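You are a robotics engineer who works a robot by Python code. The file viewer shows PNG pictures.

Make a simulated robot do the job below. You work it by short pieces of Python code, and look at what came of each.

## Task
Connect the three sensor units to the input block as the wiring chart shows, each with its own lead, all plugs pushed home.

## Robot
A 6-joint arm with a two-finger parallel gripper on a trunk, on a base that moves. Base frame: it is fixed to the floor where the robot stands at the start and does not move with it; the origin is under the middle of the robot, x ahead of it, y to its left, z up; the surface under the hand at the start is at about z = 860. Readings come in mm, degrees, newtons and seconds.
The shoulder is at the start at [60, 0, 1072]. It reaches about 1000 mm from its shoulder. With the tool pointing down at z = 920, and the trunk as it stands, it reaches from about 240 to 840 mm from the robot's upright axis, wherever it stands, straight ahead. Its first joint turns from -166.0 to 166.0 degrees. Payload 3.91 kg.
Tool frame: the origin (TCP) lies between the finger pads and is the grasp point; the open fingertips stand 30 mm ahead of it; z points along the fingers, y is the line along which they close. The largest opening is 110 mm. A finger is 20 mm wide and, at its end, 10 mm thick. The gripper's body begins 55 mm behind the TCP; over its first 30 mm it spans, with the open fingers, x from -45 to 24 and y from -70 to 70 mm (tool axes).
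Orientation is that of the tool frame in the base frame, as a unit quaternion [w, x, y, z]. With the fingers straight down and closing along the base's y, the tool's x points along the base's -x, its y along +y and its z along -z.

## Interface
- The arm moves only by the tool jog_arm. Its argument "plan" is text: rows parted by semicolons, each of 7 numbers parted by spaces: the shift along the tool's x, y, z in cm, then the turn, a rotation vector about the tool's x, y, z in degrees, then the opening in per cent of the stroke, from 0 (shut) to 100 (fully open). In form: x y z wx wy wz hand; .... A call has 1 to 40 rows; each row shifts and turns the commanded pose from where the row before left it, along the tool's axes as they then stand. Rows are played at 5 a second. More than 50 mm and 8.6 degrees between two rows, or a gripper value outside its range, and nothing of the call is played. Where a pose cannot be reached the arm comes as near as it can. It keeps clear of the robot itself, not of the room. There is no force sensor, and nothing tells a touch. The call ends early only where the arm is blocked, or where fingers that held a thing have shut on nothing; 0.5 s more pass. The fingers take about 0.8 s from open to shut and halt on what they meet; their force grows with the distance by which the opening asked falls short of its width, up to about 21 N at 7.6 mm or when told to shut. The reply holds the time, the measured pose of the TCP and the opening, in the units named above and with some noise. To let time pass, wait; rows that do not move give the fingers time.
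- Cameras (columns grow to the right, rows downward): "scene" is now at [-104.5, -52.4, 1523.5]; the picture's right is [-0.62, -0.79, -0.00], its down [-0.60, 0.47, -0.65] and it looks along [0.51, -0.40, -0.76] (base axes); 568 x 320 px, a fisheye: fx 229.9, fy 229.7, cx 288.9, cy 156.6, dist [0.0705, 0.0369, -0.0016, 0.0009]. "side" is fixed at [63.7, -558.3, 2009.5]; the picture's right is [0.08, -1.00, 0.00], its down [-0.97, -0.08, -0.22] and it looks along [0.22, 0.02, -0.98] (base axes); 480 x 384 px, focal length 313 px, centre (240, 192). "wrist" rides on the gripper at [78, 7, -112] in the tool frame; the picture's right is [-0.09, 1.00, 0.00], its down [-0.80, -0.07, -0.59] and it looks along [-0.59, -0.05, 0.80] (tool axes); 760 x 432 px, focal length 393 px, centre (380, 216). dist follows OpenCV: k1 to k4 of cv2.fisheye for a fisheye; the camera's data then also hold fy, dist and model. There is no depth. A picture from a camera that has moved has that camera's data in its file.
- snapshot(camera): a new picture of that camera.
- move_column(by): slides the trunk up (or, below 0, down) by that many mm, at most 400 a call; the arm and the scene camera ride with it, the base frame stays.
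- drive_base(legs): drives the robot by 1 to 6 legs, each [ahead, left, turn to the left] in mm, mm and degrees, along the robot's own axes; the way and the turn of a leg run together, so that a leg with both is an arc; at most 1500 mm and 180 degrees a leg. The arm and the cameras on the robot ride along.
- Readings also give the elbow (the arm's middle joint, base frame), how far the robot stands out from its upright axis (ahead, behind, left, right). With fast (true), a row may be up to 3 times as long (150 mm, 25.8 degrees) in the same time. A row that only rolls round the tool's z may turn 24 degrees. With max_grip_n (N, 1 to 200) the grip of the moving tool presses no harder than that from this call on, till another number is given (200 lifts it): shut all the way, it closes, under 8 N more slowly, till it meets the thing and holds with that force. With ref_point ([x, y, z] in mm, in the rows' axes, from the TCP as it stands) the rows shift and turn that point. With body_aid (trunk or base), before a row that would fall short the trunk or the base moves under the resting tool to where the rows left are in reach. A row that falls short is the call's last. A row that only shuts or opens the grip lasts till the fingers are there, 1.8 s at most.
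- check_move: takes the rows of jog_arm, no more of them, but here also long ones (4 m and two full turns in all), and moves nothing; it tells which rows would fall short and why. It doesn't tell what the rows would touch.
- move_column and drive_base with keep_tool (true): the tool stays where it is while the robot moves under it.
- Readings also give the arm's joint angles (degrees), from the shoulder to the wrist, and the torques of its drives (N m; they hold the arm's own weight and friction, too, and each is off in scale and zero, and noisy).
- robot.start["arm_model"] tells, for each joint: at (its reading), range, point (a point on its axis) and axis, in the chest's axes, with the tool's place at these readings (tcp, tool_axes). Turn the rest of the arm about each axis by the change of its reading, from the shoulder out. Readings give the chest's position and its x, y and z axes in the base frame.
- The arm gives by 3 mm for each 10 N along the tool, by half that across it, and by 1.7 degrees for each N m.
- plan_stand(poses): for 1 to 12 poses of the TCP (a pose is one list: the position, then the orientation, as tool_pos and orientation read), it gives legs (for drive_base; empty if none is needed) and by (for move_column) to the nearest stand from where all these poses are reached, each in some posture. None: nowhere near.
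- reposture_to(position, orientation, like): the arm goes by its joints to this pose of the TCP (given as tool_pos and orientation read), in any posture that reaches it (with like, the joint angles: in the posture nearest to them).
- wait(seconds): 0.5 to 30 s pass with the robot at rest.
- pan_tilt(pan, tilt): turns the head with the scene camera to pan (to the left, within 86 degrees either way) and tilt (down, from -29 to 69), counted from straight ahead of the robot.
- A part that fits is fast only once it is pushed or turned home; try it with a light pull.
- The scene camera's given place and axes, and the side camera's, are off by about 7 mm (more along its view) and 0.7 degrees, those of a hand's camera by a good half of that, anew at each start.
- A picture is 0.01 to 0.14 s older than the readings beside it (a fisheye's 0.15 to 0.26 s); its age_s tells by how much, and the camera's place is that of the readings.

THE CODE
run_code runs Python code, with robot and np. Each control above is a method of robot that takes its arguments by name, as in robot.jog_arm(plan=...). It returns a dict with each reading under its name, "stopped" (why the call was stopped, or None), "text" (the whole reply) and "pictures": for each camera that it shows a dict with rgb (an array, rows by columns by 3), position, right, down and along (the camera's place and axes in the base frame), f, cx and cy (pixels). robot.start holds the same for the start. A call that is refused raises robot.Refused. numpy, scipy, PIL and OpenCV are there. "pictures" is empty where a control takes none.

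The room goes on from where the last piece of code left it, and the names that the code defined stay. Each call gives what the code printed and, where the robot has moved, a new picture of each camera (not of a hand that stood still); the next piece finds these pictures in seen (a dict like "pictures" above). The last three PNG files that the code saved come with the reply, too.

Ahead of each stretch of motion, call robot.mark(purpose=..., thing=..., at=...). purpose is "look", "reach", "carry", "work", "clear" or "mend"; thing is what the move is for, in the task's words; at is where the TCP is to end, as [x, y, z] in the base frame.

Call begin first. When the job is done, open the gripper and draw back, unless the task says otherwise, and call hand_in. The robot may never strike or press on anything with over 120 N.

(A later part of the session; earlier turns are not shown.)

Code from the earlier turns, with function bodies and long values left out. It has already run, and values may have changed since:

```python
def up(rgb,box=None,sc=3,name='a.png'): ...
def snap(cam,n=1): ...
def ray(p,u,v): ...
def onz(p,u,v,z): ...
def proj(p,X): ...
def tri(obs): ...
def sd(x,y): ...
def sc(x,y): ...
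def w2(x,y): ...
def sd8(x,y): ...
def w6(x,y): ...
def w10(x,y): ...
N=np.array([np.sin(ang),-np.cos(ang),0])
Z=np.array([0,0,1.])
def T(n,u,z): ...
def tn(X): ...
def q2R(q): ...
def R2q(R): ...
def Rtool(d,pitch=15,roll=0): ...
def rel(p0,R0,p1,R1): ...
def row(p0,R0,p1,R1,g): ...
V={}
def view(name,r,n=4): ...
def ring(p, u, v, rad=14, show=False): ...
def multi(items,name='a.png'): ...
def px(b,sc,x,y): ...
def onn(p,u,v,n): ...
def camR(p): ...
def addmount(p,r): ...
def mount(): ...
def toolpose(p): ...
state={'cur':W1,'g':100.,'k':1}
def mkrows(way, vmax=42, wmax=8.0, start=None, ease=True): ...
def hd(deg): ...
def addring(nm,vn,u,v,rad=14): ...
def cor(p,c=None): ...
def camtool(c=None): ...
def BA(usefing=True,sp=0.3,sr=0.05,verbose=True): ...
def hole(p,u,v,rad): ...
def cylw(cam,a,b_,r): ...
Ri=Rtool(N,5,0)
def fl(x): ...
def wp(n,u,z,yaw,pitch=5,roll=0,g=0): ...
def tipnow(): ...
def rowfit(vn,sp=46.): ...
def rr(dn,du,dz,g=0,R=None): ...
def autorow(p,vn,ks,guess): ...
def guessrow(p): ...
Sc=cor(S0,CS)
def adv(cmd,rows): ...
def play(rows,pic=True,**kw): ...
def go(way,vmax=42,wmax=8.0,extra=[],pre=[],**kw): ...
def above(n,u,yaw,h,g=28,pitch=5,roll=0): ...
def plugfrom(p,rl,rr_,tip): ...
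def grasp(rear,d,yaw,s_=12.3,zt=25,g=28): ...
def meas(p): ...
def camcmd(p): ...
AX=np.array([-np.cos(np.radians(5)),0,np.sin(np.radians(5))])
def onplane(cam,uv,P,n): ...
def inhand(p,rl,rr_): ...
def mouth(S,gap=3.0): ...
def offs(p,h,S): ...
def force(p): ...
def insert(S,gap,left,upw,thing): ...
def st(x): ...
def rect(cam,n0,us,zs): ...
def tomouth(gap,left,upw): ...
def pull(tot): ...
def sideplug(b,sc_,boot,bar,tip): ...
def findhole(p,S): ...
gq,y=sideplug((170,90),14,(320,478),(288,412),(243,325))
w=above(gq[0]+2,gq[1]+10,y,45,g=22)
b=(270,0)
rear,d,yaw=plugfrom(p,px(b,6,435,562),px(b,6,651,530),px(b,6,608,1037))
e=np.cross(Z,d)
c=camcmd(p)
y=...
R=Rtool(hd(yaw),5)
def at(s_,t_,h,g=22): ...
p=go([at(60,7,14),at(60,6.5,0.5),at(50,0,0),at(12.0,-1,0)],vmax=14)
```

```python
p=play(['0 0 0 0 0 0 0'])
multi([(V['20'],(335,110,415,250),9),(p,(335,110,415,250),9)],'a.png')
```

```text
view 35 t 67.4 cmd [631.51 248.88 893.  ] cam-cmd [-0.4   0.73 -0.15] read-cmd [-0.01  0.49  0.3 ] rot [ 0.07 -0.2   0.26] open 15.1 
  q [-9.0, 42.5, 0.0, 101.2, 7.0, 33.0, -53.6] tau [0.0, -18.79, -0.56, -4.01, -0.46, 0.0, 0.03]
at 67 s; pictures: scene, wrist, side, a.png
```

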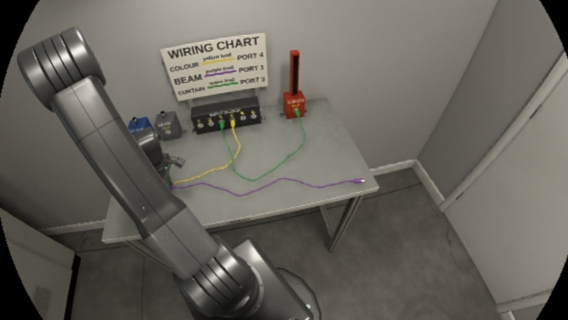

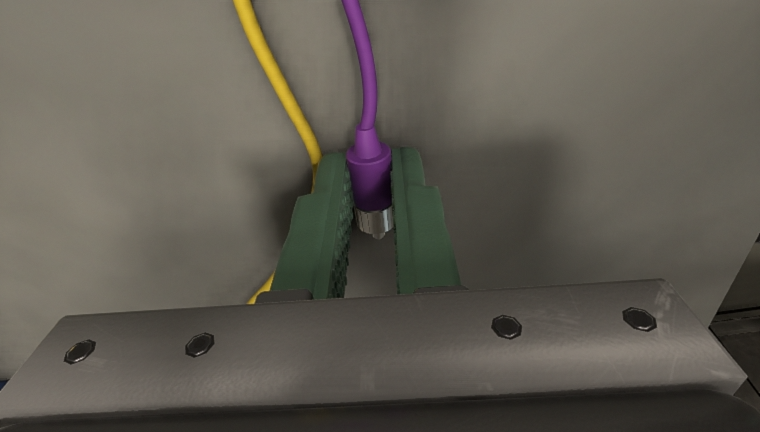

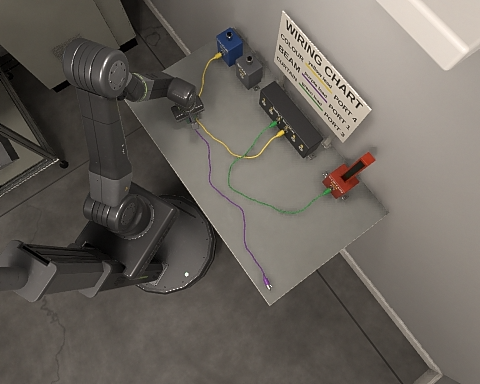

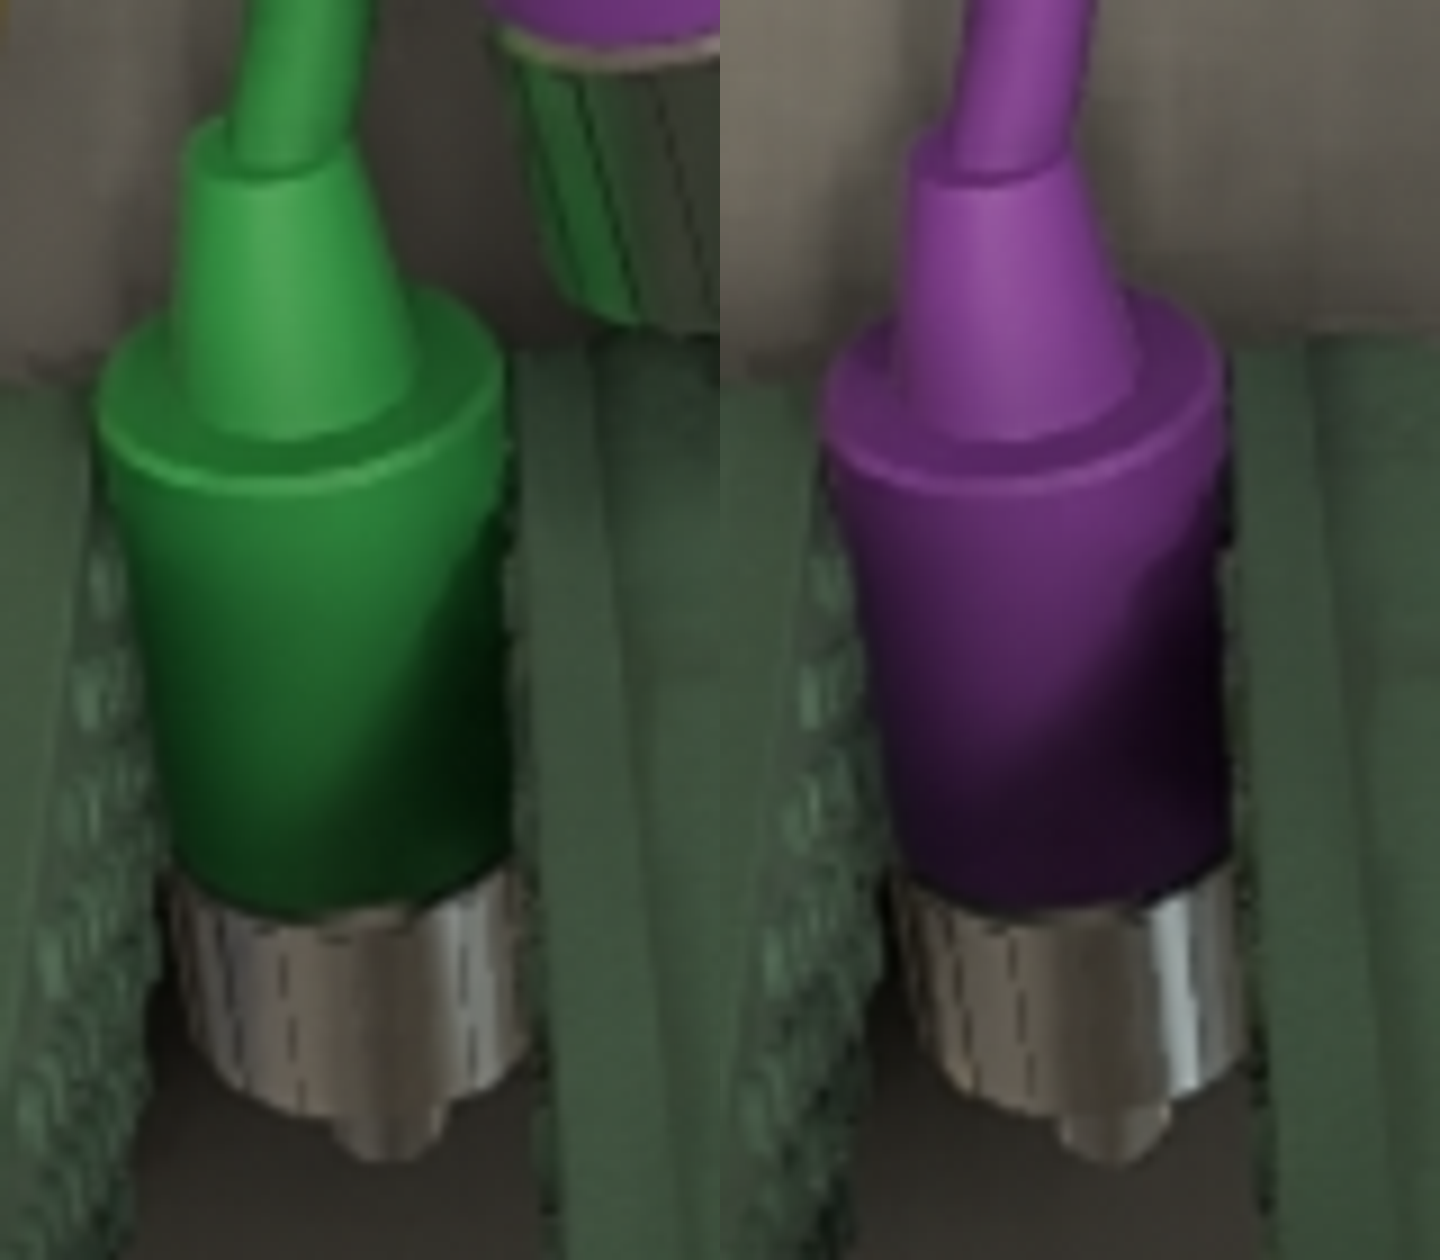

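```python
b=(335,110);pg=state['cur']
r5=inhand(pg,px(b,9,820-720,415),px(b,9,1226-720,365))
TIP=r5+43.3*AX;TIP[1]=0.2;print(TIP,proj(camtool(),TIP),px(b,9,1114-720,1166))
SB=T(891.1,269.0,910.1)
robot.mark(purpose='carry',thing='purple lead plug to the BEAM unit',at=fl(SB-Ri@TIP))
p=go([wp(634,251,912,77),wp(715,265,965,36),wp(805,269,928,4),(SB-20*N+3*Z-Ri@TIP,Ri,0)],vmax=32,wmax=8)
h=findhole(p,SB);o_=offs(p,h,SB)
multi([(pg,(335,110,415,290),7),(p,(335,110,415,290),7)],'b.png')
```

```text
z0 24.87883880138109 rear [11.89  0.43 23.84] by width [11.45  0.37 24.73]
[-31.24   0.2   27.61] [378.22 238.64] [378.78 239.56]
view 36 t 70.8 cmd [837.57 268.8  937.88] cam-cmd [ 0.25  0.14 -1.8 ] read-cmd [-0.08  0.39 -0.98] rot [-0.28  0.16 -0.35] open 15.0 
  q [-2.1, 54.7, 0.0, 64.8, -2.3, 55.8, 27.4] tau [-0.18, -26.12, -0.61, -7.12, -0.79, -0.1, -0.01]
pred [380.42 266.88] found [379.18 267.67]
prior gap 19.99 left -0.43 up -2.01
fused gap 20.43 left -1.29 up -1.44
at 71 s; pictures: scene, wrist, side, b.png
```

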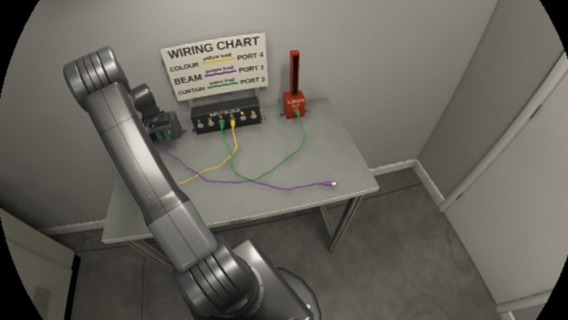

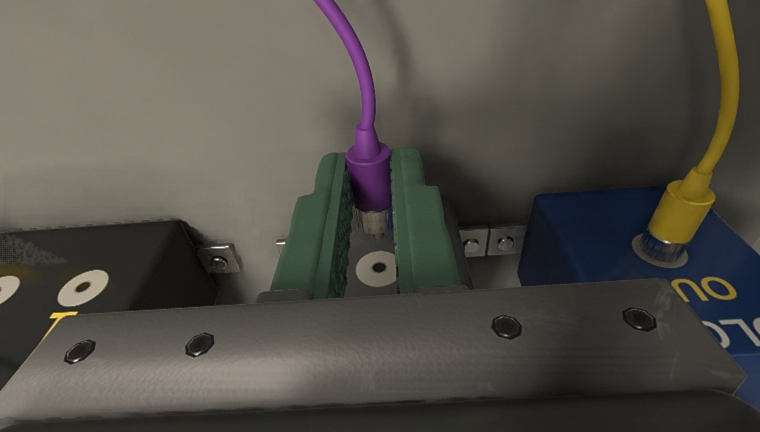

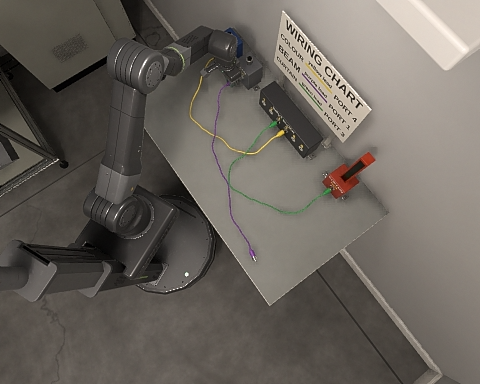

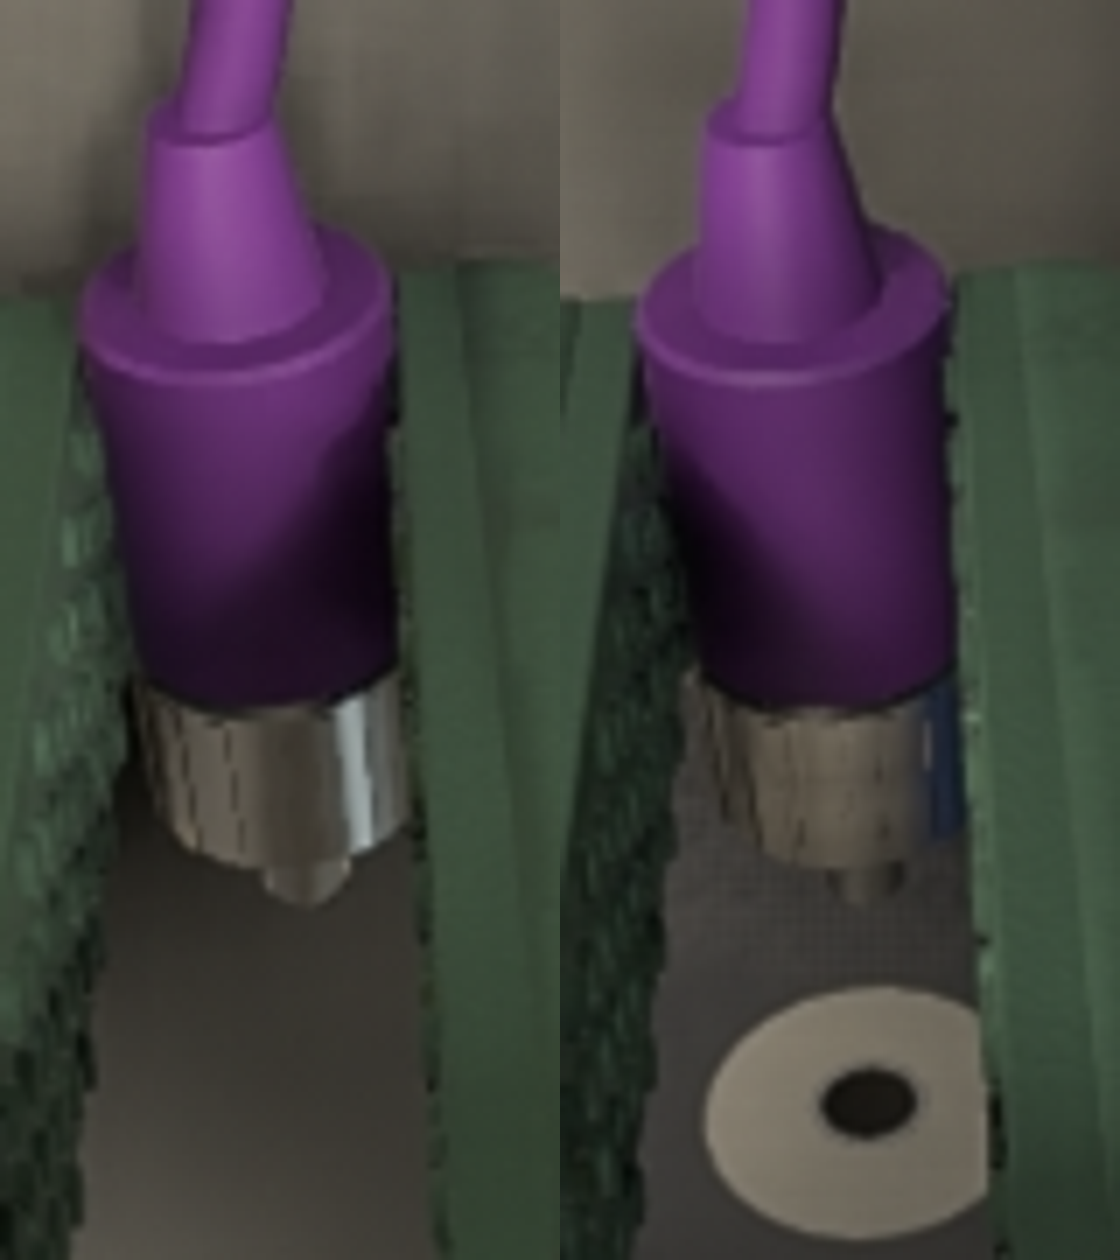

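```python
p=tomouth(o_[0]-0.7,o_[1],o_[2]);pm=p
h=findhole(p,SB);o_=offs(p,h,SB)
if abs(o_[1])<1.5 and abs(o_[2])<1.5 and 2<o_[0]<6:
    p=insert(SB,*o_,'purple lead plug into the BEAM unit')
multi([(pm,(335,110,425,300),7),(p,(335,110,425,300),7)],'a.png')
```

```text
view 37 t 71.8 cmd [854.31 267.51 936.45] cam-cmd [-0.32 -1.13 -0.06] read-cmd [-1.24 -0.74 -0.55] rot [-0.41  0.07 -0.35] open 15.0 
  q [-1.2, 56.4, 0.0, 61.3, -2.1, 57.6, 26.3] tau [0.36, -26.84, -0.58, -7.5, -0.84, -0.01, 0.02]
pred [383.01 242.94] found [382.79 243.07]
prior gap 3.80 left 1.61 up -1.36
fused gap 4.03 left 1.68 up -1.13
at 72 s; pictures: scene, wrist, side, a.png
```

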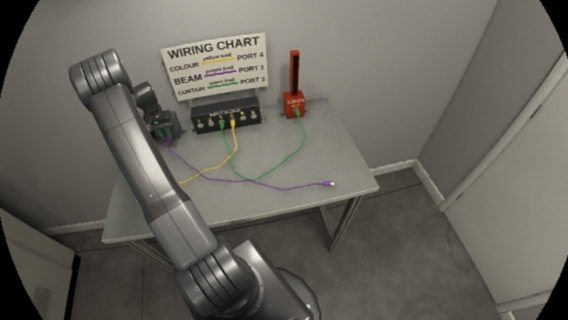

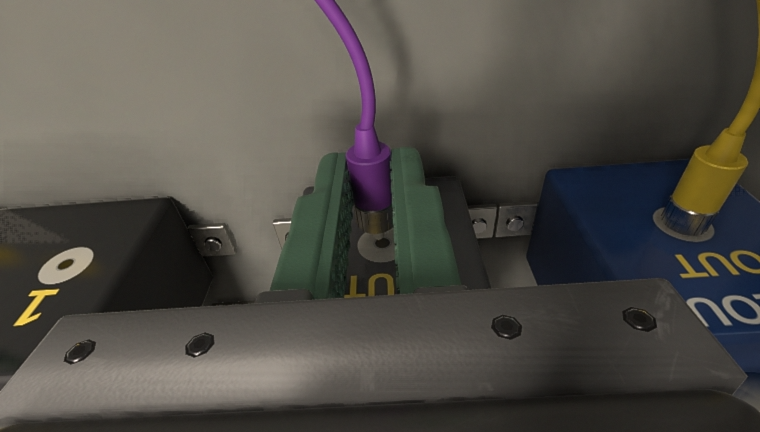

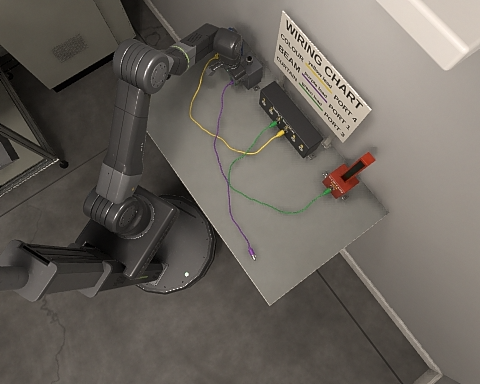

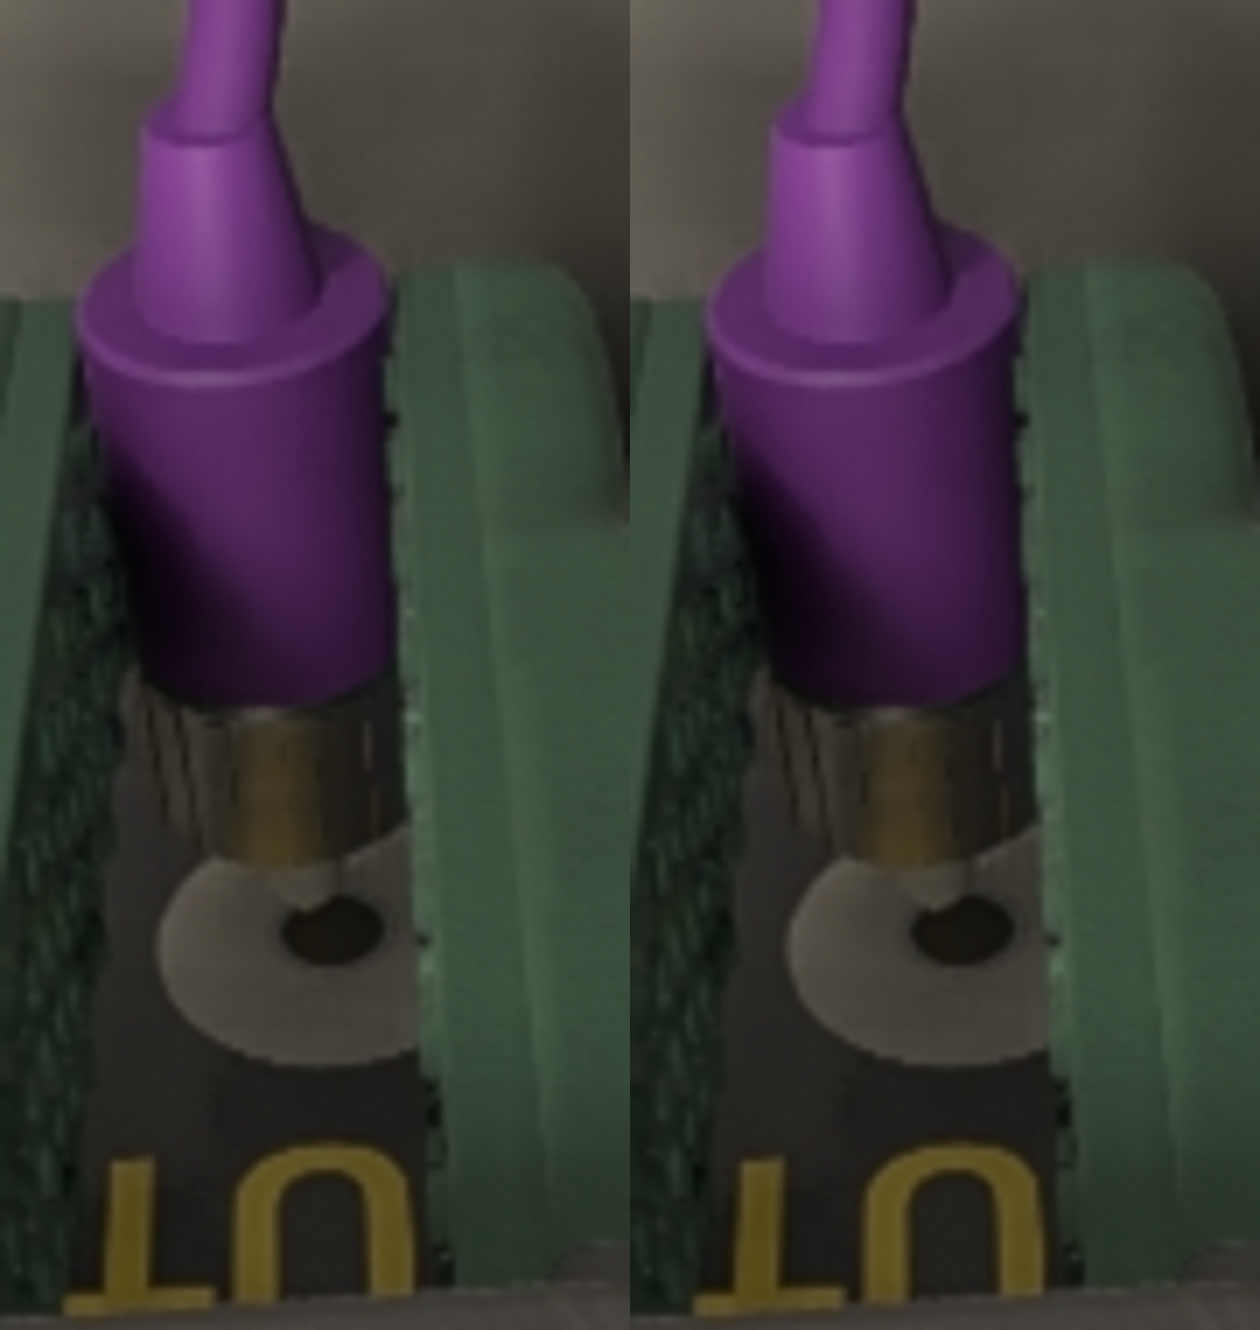

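```python
p=insert(SB,3.9,1.6,-0.9,'purple lead plug into the BEAM unit')
multi([(pm,(335,110,425,300),7),(p,(335,110,425,300),7)],'a.png')
```

```text
view 38 t 72.6 cmd [861.7  269.11 935.55] cam-cmd [-1.25 -1.42  0.35] read-cmd [-1.82 -0.69 -1.35] rot [-0.26  0.24 -0.19] open 15.0 
  q [-1.0, 57.4, 0.0, 59.5, -2.1, 58.6, 26.2] tau [0.15, -26.39, -0.62, -8.51, -0.83, -0.75, 0.0]
force 3.2176850629701548
view 39 t 73.6 cmd [875.7  269.11 935.55] cam-cmd [-7.1  -1.59  0.37] read-cmd [-7.42 -1.03 -0.15] rot [0.18 0.72 0.09] open 15.0 
  q [-0.8, 58.8, 0.0, 56.6, -2.3, 60.8, 26.2] tau [2.2, -27.68, -0.63, -14.08, -1.93, -4.12, -0.12]
force 18.487312361089266
tip in [10.55 -1.16  0.34]
at 74 s; pictures: scene, wrist, side, a.png
```

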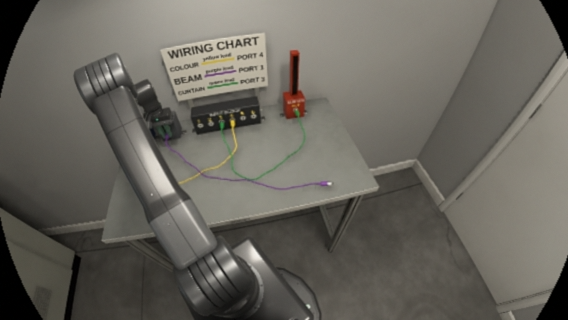

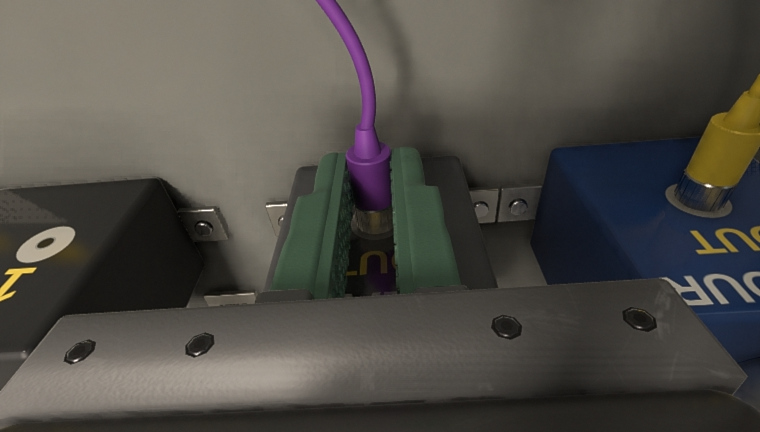

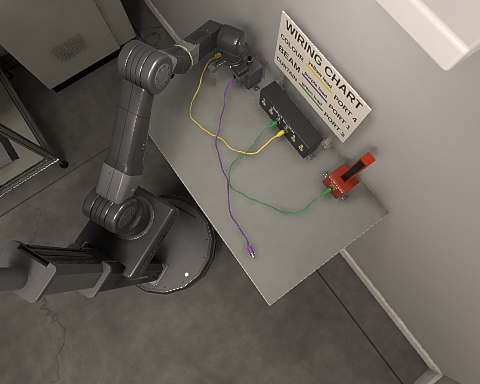

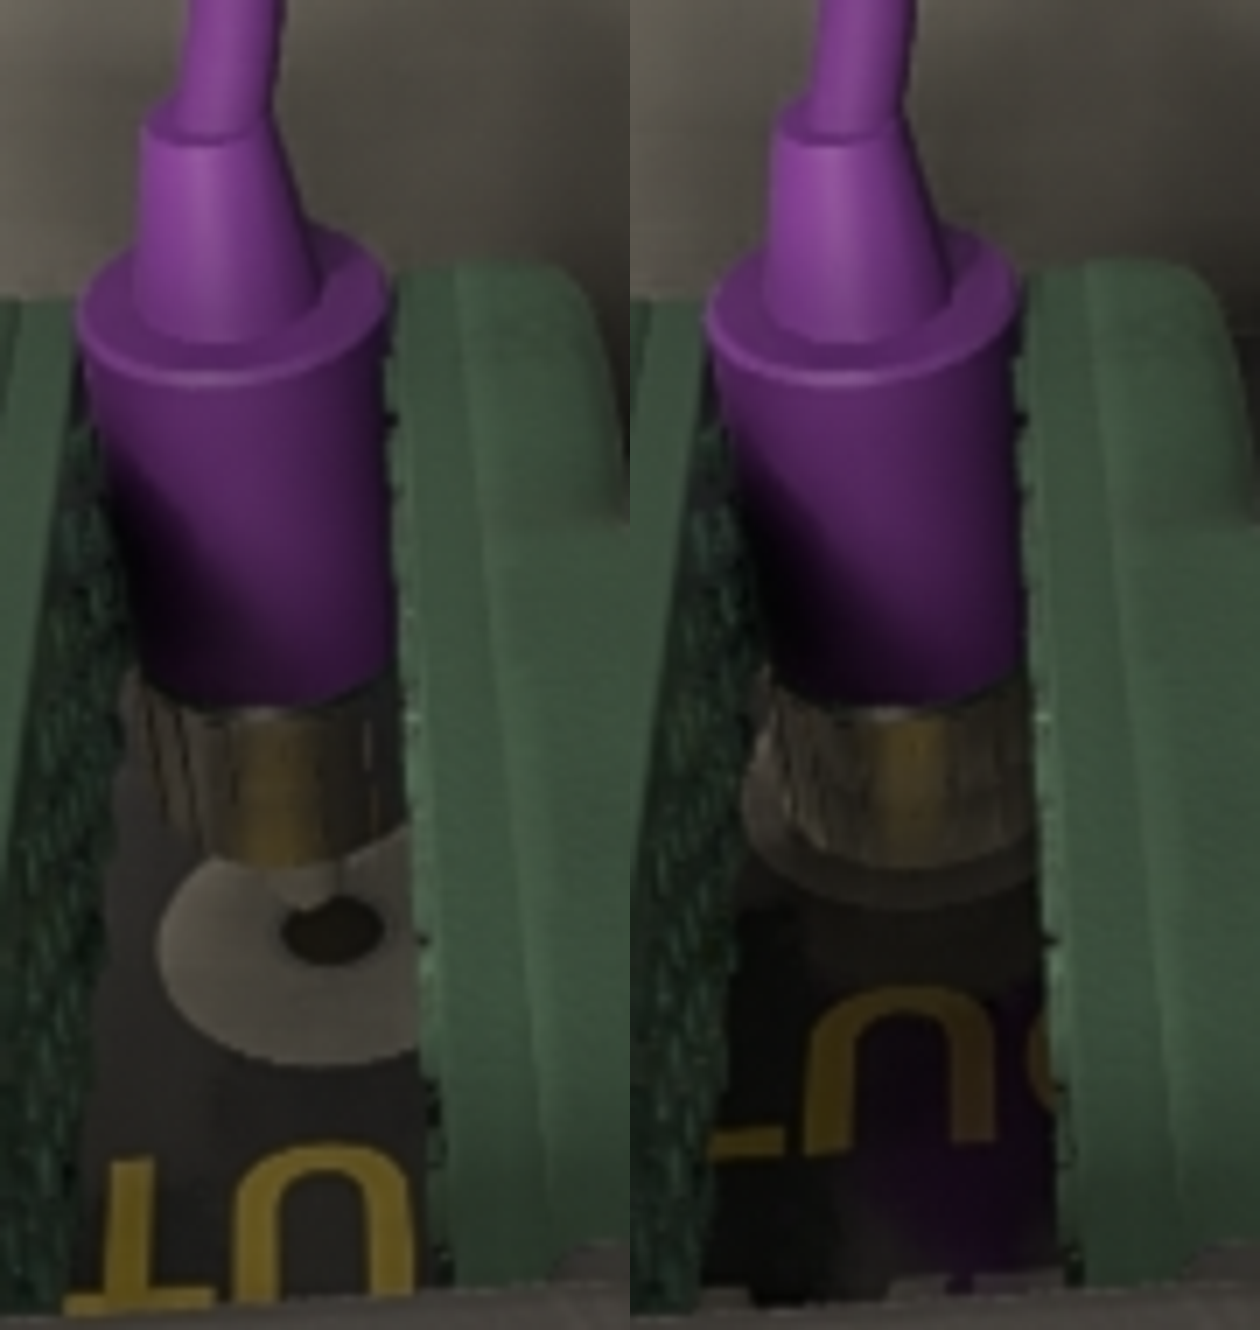

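```python
p=pull(9.3)
S=snap('side',8)
multi([(S,(225,225,275,270),16)],'b.png')
up(S['rgb'],(170,20,400,310),4,'c.png')
```

```text
view 40 t 74.4 cmd [866.4  269.11 935.55] cam-cmd [ 1.91 -0.75  0.31] read-cmd [ 1.52 -0.99 -0.65] rot [ 0.16 -0.18  0.11] open 15.0 
  q [-1.0, 58.1, 0.0, 58.2, -2.7, 59.1, 26.7] tau [-1.27, -26.4, -0.55, -6.92, -0.09, -0.14, -0.09]
at 74 s; pictures: scene, wrist, side, a.png, b.png, c.png
```

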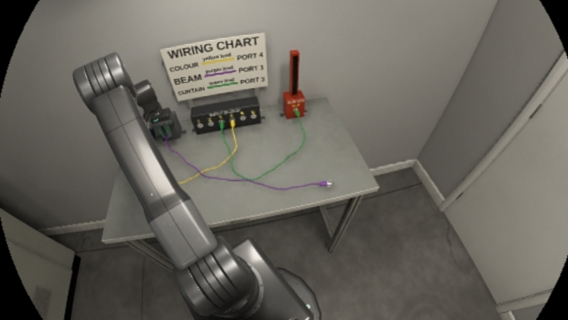

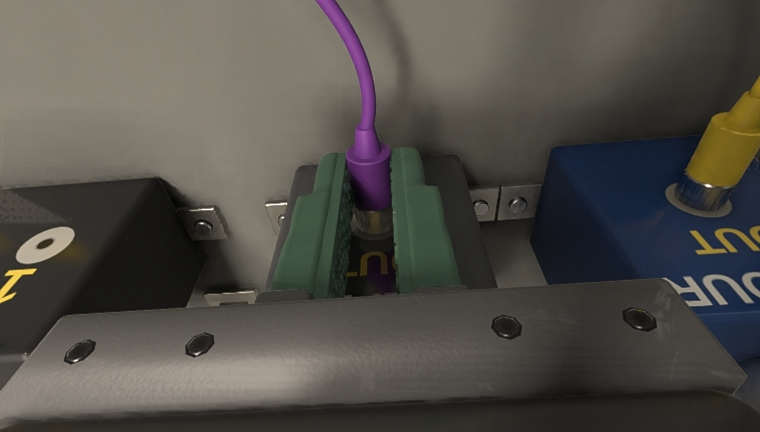

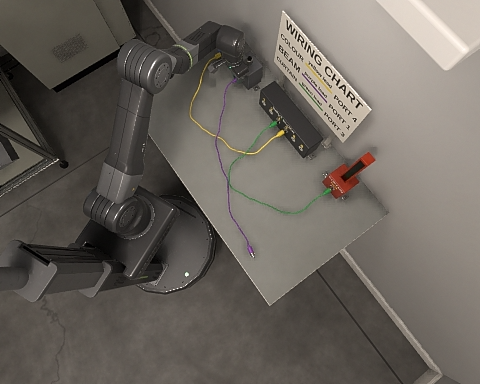

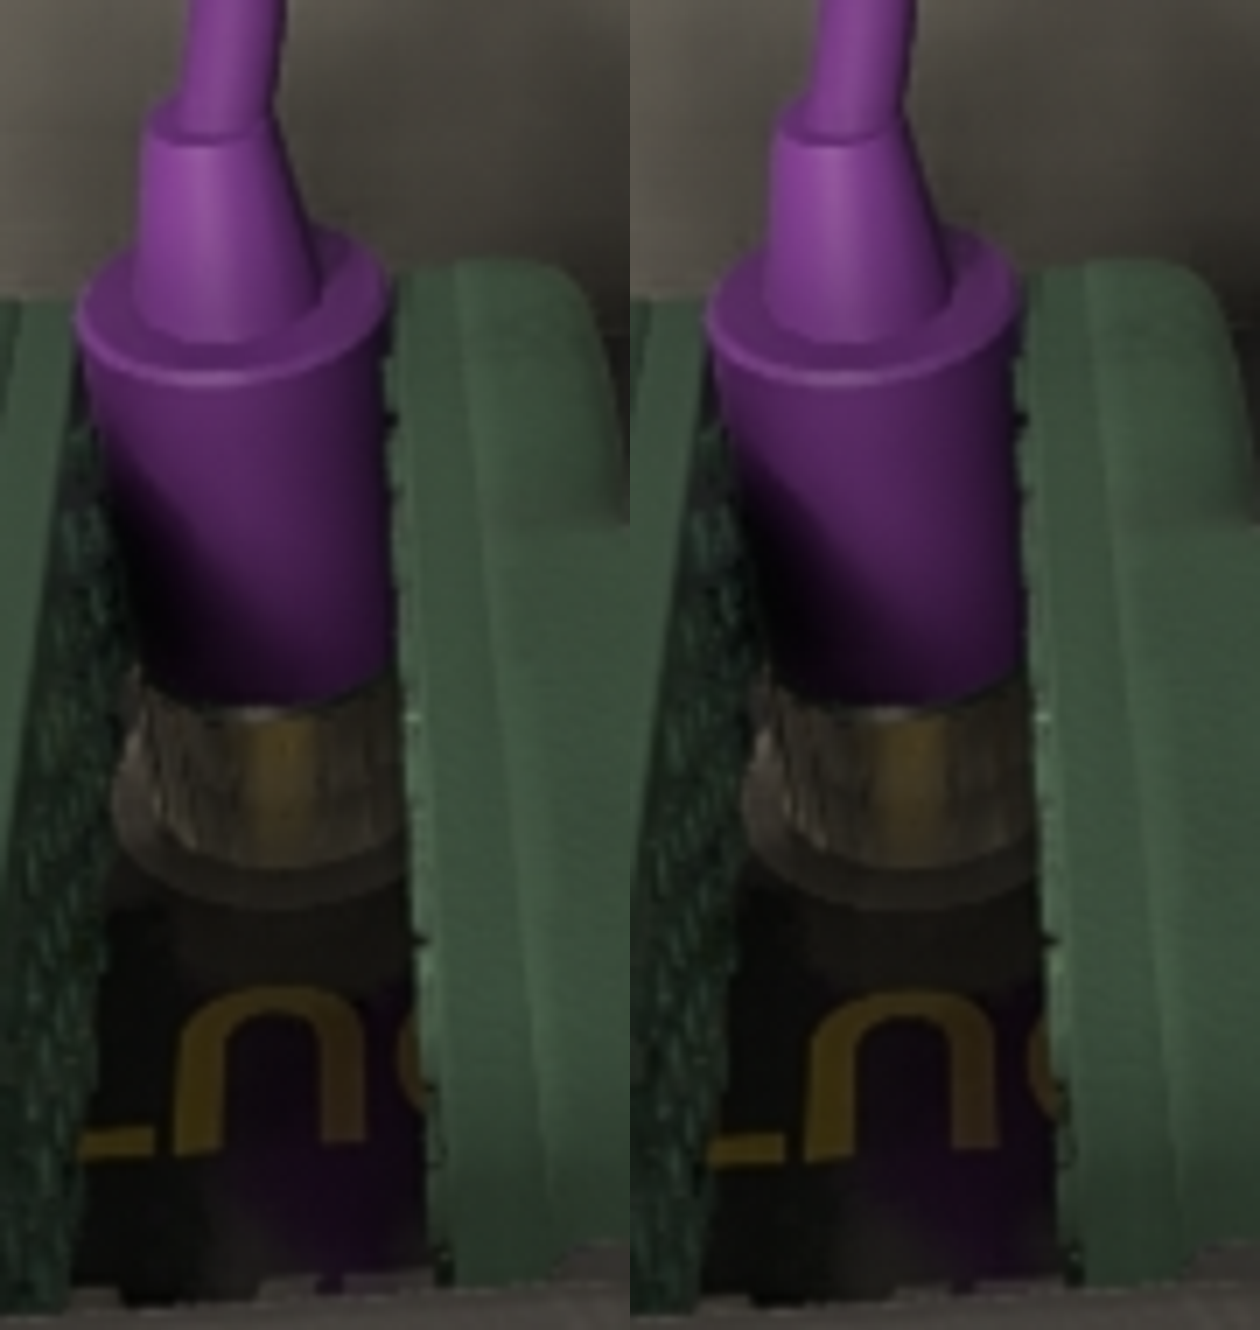

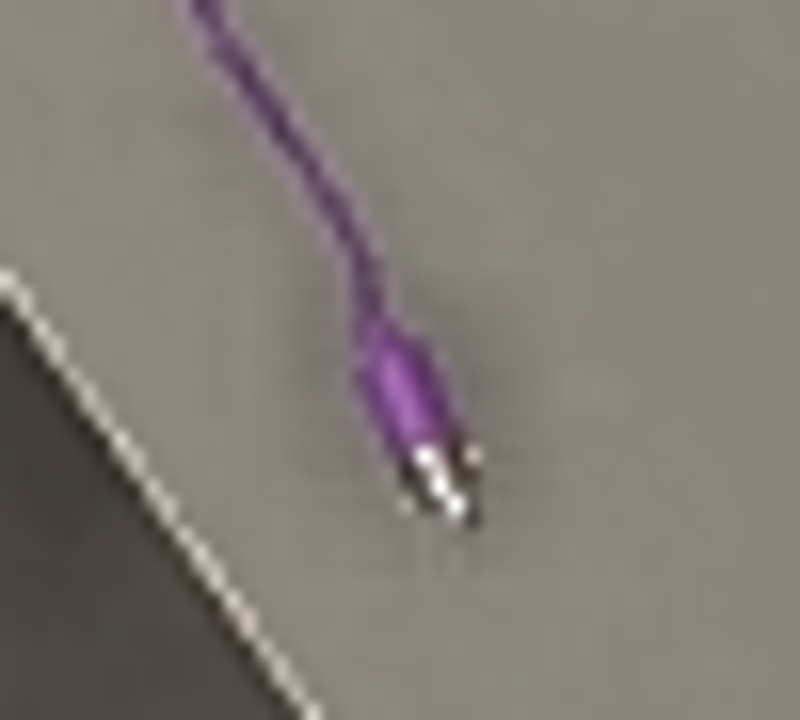

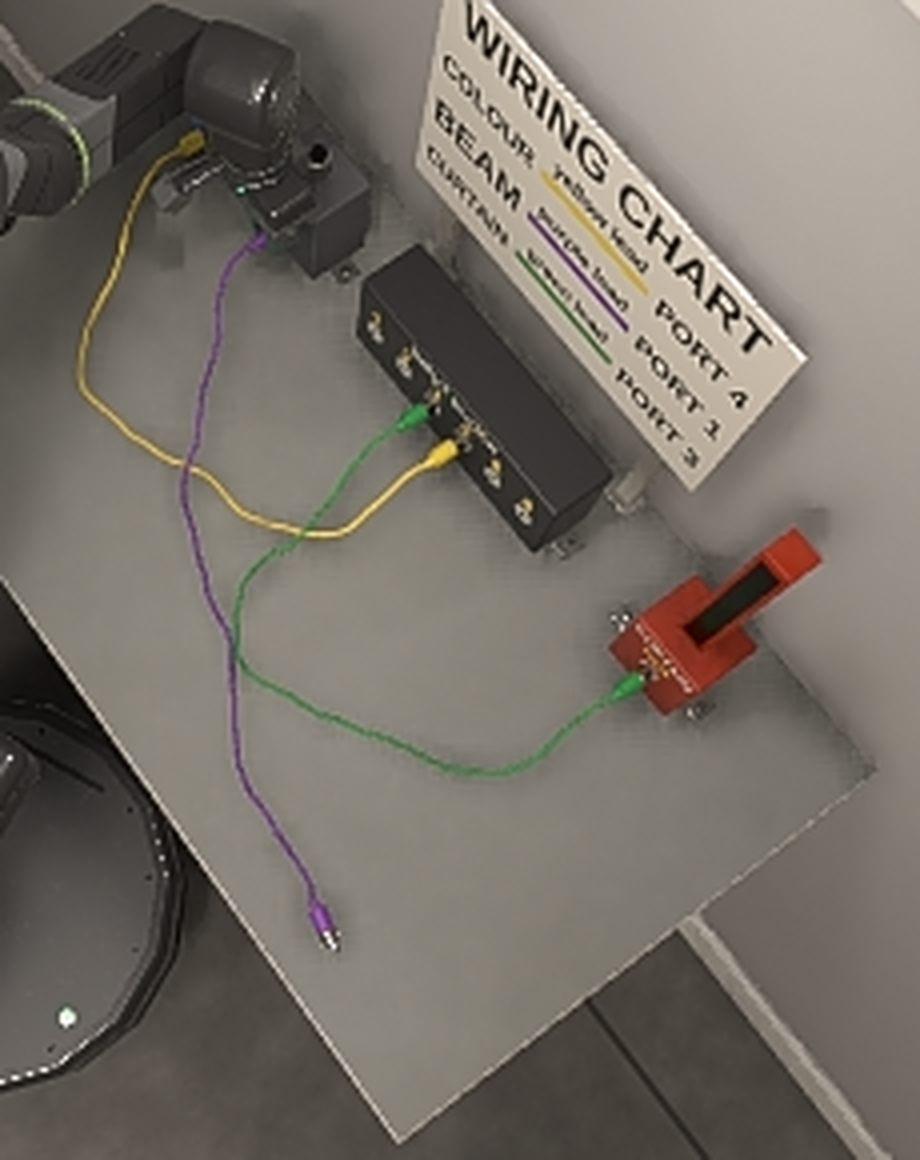

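```python
prev=state['cur'];p=play([rr(-1.4,-0.7,0)])
multi([(prev,(335,110,425,300),7),(p,(335,110,425,300),7)],'a.png')
```

```text
view 41 t 75.0 cmd [865.   268.41 935.55] cam-cmd [ 2.22  0.05 -1.15] read-cmd [ 2.1  -0.78 -1.35] rot [-0.06 -0.48 -0.07] open 15.0 
  q [-1.0, 57.7, 0.0, 58.8, -2.7, 58.4, 26.6] tau [-1.93, -26.21, -0.5, -4.59, 0.29, 1.69, 0.01]
at 75 s; pictures: scene, wrist, side, a.png
```

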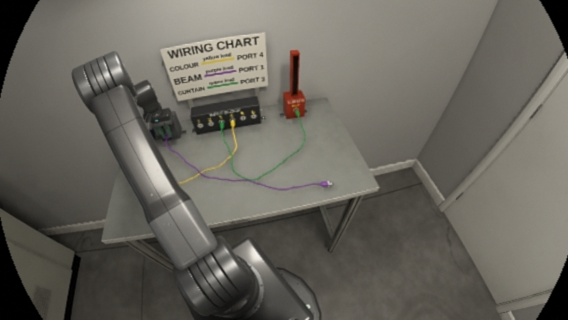

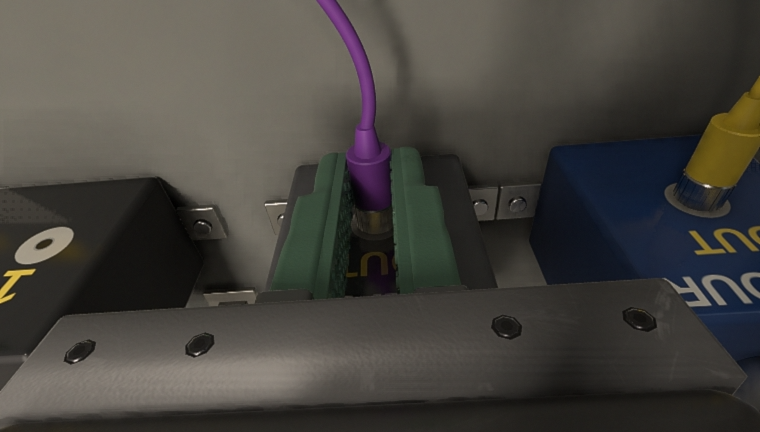

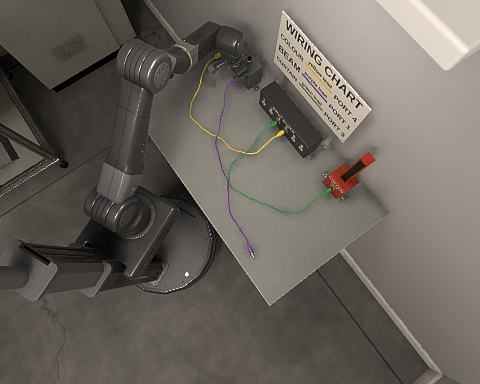

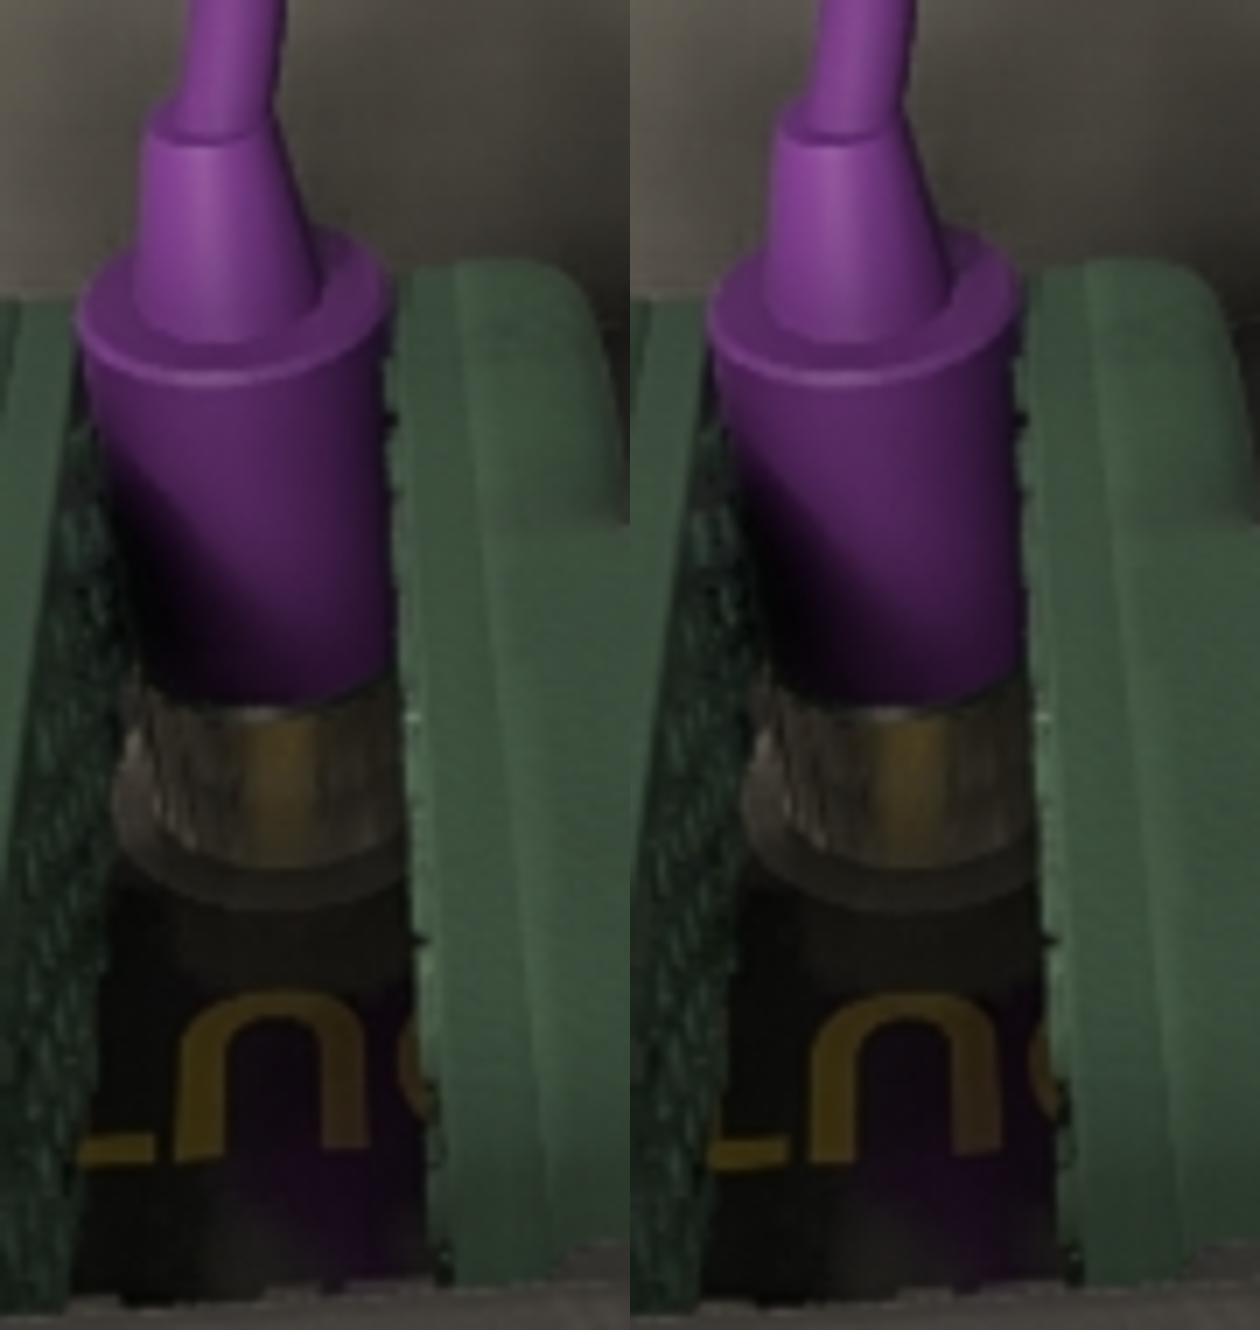

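```python
gq,y=sideplug((225,225),16,(374,325),(405,402),(462,522))
w=above(gq[0],gq[1],y,45)
robot.mark(purpose='reach',thing='purple lead, right plug',at=fl(above(gq[0],gq[1],y,0)[0]))
p=go([wp(860,268.4,950,0,g=28),wp(785,160,975,-22,g=28),wp(548,-250,945,y+6,g=28),w],vmax=46,wmax=8.3,pre=[rr(2,0,0,28)])
up(p['rgb'],(300,40,450,220),7,'a.png')
```

```text
[ 519.07 -298.62  868.  ] -101.64122851778876
view 42 t 80.0 cmd [ 520.3  -292.65  937.73] cam-cmd [-1.23 -0.11 -1.82] read-cmd [-1.43  0.17 -1.23] rot [ 0.15 -0.14 -0.23] open 31.2 
  q [65.0, 38.0, 0.0, 101.5, -7.4, 38.3, 66.4] tau [-0.07, -17.77, -0.56, -4.35, -0.59, -0.05, 0.03]
at 80 s; pictures: scene, wrist, side, a.png
```

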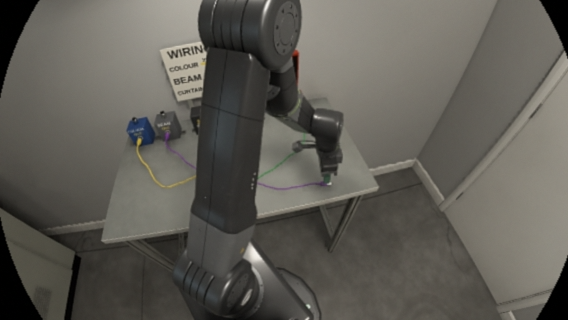

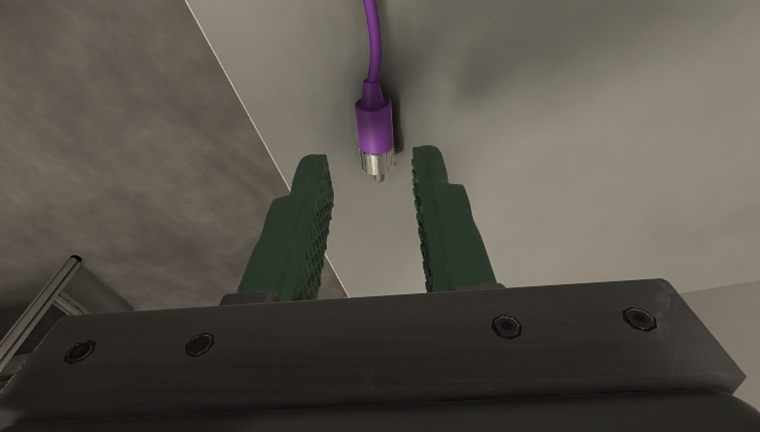

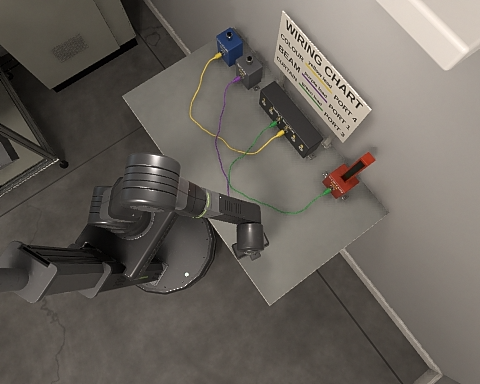

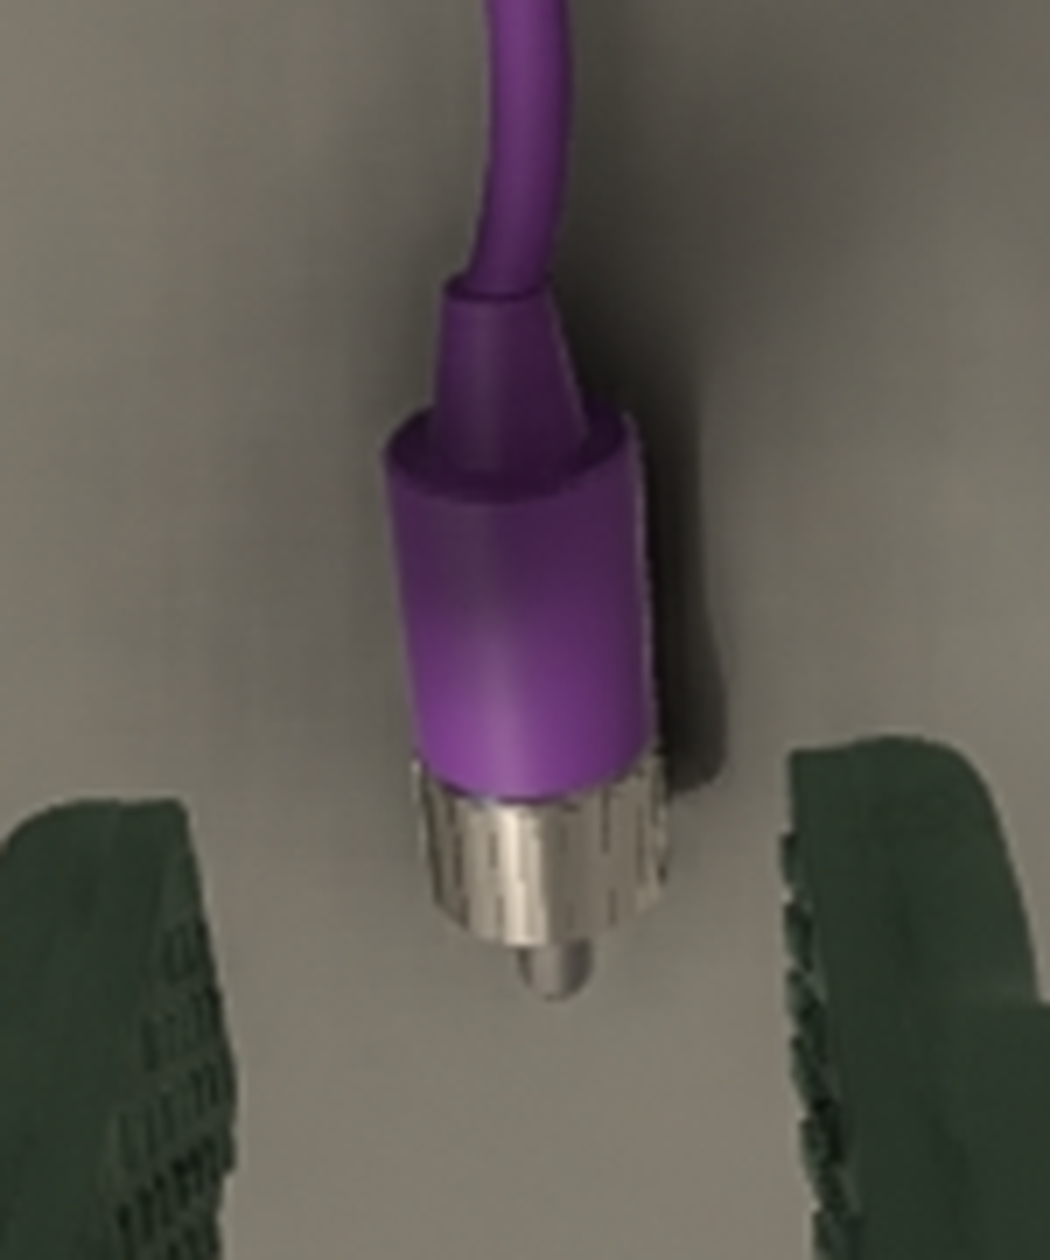

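```python
b=(300,40);p=state['cur']
rear,d,yaw=plugfrom(p,px(b,7,382,462),px(b,7,640,434),px(b,7,558,1001))
assert abs(yaw-y)<8
p=grasp(rear,d,yaw,s_=12,zt=25.6)
multi([(V['35'],(335,110,415,250),9),(p,(335,110,415,250),9)],'a.png')
for x,y_ in [(222,280),(187,480),(205,590),(232,650),(240,780),(315,890)]: print(tn(onz(Sc,*px((170,20),4,x,y_),865)))
```

```text
rear [ 522.16 -284.99  868.1 ] by width [ 522.17 -284.93  868.23] len 43.913671242385185 yaw -102.22417925180463
view 43 t 81.8 cmd [ 520.09 -294.53  893.6 ] cam-cmd [-0.5  -0.63 -2.09] read-cmd [ 0.37 -0.09 -1.8 ] rot [0.26 0.06 0.3 ] open 15.4 
  q [65.1, 43.6, 0.0, 102.1, -8.6, 32.3, 68.8] tau [0.17, -19.34, -0.48, -3.9, -0.5, 0.03, -0.03]
[815.37 278.55 865.  ]
[662.7  121.04 865.  ]
[612.58  18.54 865.  ]
[599.34 -45.14 865.  ]
[ 533.6  -151.13  865.  ]
[ 530.69 -273.23  865.  ]
at 82 s; pictures: scene, wrist, side, a.png
```

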